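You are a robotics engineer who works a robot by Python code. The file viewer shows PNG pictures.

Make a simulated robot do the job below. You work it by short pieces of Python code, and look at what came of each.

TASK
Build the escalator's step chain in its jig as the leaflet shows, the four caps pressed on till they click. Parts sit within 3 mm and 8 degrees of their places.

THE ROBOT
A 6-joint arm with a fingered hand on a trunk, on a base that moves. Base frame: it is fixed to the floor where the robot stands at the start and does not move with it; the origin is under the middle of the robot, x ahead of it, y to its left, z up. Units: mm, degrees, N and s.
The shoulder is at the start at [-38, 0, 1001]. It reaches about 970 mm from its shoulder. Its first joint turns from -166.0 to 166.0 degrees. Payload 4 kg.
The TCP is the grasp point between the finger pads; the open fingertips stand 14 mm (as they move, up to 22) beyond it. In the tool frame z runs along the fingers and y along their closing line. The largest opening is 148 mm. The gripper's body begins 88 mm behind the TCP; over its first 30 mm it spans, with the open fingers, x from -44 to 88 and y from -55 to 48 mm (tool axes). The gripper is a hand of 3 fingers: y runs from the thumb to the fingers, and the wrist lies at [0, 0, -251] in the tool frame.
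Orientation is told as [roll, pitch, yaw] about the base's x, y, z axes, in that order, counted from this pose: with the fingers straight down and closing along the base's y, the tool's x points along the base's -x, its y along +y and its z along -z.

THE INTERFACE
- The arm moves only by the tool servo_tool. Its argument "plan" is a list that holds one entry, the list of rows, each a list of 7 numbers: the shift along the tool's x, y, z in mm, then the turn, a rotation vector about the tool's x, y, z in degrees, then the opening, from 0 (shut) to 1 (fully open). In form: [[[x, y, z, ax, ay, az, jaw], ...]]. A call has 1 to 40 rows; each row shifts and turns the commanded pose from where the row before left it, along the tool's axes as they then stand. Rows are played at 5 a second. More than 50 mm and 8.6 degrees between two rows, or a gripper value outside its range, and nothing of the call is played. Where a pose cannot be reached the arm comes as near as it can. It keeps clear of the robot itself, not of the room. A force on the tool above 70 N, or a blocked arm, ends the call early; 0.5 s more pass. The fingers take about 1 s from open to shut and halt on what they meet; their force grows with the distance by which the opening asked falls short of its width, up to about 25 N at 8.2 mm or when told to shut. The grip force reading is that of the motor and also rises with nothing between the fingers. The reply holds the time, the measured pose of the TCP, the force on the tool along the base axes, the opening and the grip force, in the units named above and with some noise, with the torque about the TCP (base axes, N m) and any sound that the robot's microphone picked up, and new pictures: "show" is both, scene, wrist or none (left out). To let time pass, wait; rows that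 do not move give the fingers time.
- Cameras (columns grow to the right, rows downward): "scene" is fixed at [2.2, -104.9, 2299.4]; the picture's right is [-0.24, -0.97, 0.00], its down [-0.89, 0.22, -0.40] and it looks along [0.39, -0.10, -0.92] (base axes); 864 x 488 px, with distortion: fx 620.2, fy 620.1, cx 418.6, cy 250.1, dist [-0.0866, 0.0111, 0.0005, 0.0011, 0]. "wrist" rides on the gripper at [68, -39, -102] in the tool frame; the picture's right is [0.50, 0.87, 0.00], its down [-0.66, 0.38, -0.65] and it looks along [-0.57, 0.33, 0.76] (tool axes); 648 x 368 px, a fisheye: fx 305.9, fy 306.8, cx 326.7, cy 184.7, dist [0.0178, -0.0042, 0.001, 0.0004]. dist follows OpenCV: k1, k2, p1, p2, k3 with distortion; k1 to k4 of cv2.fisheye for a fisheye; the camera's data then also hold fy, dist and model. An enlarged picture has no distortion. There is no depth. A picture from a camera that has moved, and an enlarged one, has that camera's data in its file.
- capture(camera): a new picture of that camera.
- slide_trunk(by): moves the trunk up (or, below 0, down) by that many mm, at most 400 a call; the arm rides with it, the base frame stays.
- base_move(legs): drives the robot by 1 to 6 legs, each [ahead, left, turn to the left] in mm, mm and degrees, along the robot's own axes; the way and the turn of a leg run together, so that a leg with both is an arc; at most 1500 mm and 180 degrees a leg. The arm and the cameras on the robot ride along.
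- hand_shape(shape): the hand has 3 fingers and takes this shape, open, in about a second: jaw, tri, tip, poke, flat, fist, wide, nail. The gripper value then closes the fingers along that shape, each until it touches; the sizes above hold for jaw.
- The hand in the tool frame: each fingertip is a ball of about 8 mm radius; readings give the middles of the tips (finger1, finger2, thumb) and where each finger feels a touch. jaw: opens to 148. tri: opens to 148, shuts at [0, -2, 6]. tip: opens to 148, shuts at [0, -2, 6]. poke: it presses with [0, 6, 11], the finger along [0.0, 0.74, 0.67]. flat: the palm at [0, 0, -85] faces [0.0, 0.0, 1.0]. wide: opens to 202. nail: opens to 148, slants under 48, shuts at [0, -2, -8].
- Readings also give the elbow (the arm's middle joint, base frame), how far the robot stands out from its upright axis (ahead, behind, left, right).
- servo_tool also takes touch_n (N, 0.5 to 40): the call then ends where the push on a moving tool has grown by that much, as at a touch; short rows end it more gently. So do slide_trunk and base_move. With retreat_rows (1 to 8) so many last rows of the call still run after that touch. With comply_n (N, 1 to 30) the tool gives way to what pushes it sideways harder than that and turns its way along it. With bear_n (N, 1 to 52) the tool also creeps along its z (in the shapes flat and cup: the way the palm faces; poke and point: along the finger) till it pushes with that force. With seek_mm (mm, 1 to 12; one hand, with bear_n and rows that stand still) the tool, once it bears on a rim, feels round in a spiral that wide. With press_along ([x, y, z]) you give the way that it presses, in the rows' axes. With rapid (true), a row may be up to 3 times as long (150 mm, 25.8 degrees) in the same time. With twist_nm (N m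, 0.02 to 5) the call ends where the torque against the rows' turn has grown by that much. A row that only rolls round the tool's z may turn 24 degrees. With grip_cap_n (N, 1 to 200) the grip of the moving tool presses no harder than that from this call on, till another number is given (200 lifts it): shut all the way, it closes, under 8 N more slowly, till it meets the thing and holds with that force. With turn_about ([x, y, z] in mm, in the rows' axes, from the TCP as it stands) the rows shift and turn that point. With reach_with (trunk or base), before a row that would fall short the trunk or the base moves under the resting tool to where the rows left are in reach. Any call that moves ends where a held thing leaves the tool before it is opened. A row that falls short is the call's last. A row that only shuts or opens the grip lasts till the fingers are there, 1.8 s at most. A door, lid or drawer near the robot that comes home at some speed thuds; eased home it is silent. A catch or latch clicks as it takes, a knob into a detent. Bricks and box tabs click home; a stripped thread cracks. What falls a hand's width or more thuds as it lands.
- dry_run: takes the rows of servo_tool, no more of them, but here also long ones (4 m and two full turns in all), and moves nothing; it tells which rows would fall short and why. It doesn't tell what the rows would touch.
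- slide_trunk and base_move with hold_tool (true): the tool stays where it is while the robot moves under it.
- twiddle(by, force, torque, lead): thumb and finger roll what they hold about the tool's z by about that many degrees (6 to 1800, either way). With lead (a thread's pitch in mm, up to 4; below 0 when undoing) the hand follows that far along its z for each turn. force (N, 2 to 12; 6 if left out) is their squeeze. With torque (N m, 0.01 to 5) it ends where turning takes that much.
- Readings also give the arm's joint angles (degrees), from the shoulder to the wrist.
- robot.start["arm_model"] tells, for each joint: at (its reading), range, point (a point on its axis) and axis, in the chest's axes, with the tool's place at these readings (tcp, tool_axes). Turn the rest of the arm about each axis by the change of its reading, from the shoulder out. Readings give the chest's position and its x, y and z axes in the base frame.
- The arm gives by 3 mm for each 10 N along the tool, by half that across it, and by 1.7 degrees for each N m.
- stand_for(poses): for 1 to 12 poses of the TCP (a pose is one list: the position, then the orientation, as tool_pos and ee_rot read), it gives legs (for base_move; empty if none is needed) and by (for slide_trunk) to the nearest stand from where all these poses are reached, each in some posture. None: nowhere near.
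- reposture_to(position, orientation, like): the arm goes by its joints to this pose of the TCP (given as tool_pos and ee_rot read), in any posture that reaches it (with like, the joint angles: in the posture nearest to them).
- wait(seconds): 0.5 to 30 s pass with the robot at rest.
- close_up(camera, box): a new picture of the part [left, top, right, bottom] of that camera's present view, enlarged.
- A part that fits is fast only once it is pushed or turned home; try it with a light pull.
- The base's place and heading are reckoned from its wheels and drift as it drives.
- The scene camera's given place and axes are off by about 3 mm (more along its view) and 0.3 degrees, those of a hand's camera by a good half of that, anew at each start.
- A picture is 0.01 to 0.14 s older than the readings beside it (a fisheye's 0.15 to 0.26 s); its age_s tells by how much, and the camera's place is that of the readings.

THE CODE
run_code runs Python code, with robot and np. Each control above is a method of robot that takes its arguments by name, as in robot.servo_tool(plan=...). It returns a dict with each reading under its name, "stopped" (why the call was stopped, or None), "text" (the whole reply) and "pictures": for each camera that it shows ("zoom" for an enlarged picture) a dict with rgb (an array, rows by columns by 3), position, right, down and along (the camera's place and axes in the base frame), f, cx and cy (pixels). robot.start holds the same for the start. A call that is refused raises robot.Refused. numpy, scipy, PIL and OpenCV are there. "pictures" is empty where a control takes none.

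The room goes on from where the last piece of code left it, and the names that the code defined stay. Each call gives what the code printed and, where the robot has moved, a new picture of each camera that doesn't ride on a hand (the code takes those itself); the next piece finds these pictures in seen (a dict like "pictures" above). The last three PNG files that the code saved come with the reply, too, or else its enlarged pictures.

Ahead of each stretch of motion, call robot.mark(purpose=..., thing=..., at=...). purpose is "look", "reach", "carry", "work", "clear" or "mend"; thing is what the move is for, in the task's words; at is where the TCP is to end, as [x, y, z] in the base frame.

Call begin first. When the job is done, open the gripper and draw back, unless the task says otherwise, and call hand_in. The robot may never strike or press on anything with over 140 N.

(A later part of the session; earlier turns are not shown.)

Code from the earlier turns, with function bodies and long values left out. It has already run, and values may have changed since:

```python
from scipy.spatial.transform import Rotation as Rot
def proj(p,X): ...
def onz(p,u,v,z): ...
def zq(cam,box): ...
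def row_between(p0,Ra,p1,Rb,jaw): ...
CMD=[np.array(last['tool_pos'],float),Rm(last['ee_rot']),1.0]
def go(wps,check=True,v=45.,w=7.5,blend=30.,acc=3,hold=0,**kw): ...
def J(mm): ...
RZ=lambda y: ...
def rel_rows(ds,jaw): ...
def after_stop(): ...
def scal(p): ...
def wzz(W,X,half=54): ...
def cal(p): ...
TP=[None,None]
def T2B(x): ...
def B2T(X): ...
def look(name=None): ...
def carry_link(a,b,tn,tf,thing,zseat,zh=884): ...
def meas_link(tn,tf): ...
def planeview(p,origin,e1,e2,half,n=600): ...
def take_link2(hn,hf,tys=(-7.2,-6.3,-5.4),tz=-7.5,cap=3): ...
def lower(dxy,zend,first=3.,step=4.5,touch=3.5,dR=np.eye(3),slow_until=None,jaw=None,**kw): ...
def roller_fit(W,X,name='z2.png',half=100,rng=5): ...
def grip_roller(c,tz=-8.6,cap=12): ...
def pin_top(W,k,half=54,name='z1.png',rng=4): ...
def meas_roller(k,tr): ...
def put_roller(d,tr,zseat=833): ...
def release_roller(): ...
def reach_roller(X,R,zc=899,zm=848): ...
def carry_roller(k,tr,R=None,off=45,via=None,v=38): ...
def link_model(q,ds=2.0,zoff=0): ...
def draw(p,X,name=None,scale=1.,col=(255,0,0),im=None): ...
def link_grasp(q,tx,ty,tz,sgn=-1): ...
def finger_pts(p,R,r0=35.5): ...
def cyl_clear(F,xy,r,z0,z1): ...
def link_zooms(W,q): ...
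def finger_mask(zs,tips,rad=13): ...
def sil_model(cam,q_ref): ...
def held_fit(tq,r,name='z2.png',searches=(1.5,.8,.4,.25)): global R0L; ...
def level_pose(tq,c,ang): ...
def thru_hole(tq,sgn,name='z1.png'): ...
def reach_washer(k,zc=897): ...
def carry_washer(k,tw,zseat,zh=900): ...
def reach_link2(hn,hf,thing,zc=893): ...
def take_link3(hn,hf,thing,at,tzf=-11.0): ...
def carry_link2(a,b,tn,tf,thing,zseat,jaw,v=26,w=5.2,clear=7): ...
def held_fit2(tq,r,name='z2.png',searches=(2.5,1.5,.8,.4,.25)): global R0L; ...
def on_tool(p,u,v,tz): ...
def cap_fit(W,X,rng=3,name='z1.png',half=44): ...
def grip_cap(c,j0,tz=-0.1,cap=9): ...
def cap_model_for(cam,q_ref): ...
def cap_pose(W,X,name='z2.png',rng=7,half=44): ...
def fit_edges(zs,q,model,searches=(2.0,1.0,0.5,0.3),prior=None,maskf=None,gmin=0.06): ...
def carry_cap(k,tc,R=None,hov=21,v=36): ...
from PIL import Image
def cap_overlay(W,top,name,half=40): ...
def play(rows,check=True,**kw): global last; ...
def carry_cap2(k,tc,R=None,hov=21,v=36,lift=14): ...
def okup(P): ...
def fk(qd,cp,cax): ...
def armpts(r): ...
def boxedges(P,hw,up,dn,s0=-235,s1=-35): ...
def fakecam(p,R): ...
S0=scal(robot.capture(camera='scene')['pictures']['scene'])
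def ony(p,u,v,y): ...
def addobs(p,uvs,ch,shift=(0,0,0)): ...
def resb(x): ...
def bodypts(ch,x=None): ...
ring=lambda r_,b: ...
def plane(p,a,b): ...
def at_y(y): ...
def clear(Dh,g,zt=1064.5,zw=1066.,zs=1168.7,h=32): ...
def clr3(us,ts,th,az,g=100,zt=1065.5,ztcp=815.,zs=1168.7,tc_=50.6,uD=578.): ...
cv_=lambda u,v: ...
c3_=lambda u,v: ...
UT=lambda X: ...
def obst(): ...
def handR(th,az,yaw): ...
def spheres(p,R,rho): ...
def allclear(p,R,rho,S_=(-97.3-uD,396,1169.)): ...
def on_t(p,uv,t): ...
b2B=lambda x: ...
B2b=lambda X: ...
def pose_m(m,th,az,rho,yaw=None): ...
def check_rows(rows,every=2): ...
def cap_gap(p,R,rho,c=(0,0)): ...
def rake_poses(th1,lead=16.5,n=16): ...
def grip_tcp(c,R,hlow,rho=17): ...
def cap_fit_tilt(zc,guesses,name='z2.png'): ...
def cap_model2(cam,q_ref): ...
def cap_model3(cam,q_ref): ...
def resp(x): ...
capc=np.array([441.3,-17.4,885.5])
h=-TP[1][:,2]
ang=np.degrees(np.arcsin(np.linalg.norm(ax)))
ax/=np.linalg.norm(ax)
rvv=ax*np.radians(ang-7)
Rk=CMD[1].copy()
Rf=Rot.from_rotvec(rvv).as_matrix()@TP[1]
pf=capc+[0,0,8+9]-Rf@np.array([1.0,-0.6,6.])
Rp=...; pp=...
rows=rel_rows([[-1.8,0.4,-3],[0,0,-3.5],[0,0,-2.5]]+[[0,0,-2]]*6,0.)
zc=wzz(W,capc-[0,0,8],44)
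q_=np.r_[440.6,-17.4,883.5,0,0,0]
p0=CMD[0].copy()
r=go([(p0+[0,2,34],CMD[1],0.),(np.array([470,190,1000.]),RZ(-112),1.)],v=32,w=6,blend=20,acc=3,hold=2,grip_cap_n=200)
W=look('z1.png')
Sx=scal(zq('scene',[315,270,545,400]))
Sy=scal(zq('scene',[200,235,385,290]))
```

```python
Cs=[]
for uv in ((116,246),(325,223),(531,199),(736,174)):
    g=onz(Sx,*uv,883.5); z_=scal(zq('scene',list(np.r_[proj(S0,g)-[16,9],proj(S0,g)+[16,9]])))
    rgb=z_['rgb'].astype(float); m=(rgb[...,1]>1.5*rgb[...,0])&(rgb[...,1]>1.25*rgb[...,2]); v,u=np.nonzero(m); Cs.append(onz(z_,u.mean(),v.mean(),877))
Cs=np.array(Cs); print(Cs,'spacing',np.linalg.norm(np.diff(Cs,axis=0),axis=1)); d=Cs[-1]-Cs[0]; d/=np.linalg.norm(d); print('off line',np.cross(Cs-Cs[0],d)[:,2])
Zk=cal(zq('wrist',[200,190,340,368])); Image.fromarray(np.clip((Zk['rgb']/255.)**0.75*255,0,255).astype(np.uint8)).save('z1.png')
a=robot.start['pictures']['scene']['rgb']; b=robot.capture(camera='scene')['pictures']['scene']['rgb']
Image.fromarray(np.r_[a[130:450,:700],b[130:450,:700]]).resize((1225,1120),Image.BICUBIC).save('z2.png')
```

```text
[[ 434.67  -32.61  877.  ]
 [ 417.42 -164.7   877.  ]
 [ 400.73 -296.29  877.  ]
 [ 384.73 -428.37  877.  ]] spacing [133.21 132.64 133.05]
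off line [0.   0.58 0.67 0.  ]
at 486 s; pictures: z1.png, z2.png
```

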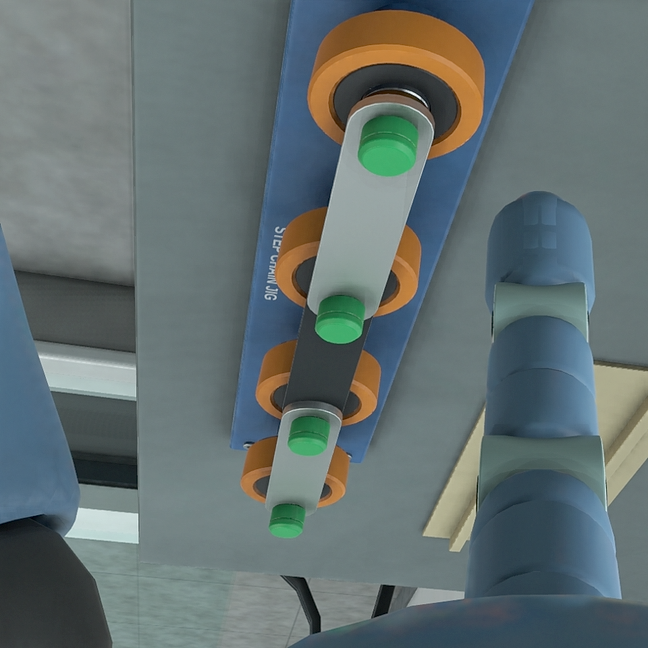

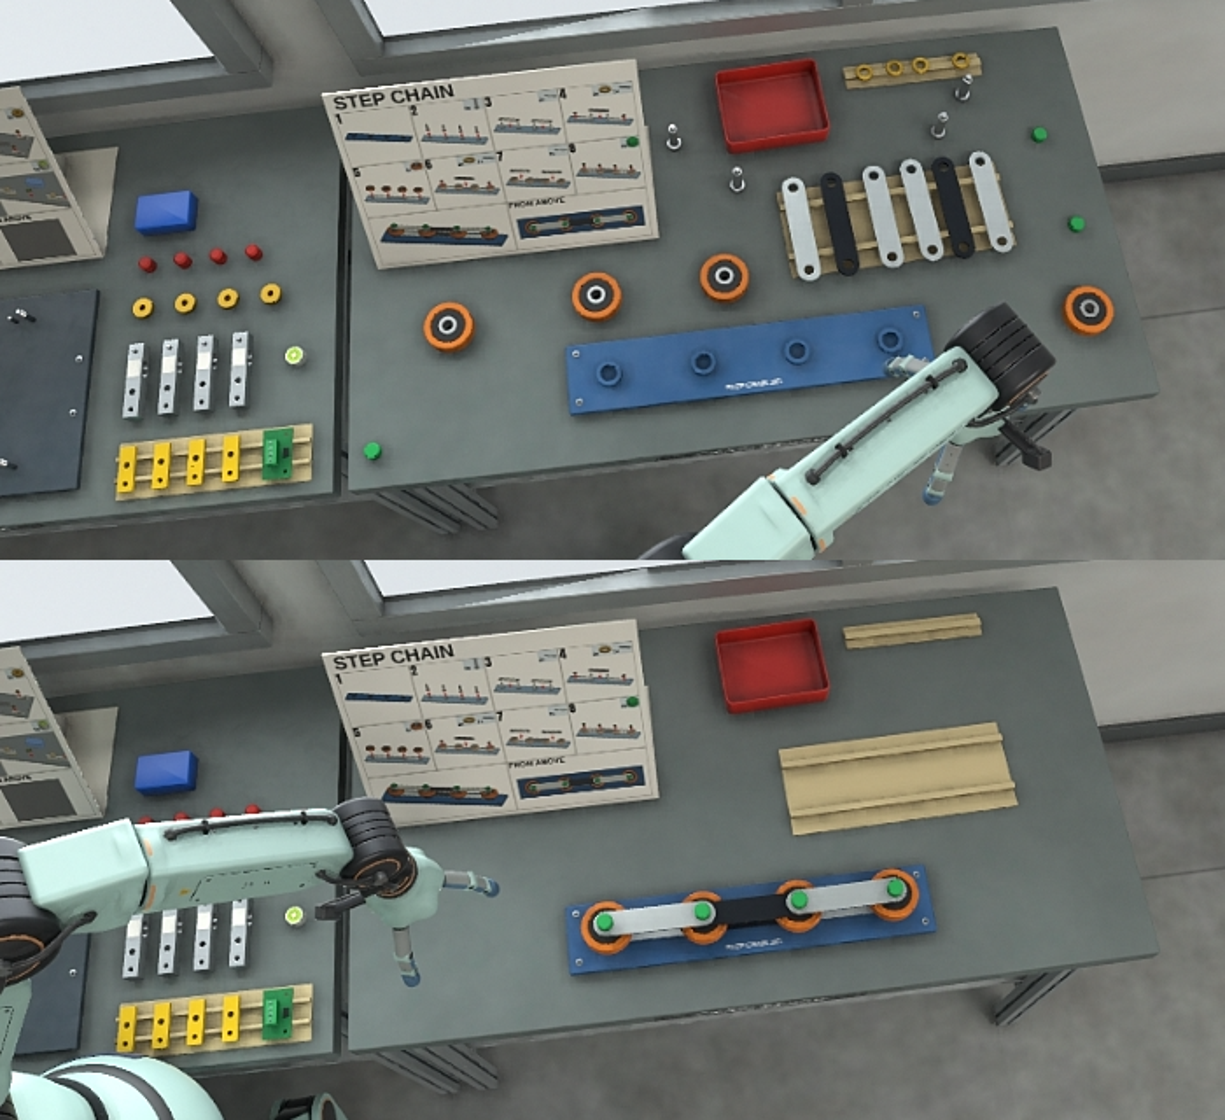

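Request:
hand_in()

```text
Handed in.
```

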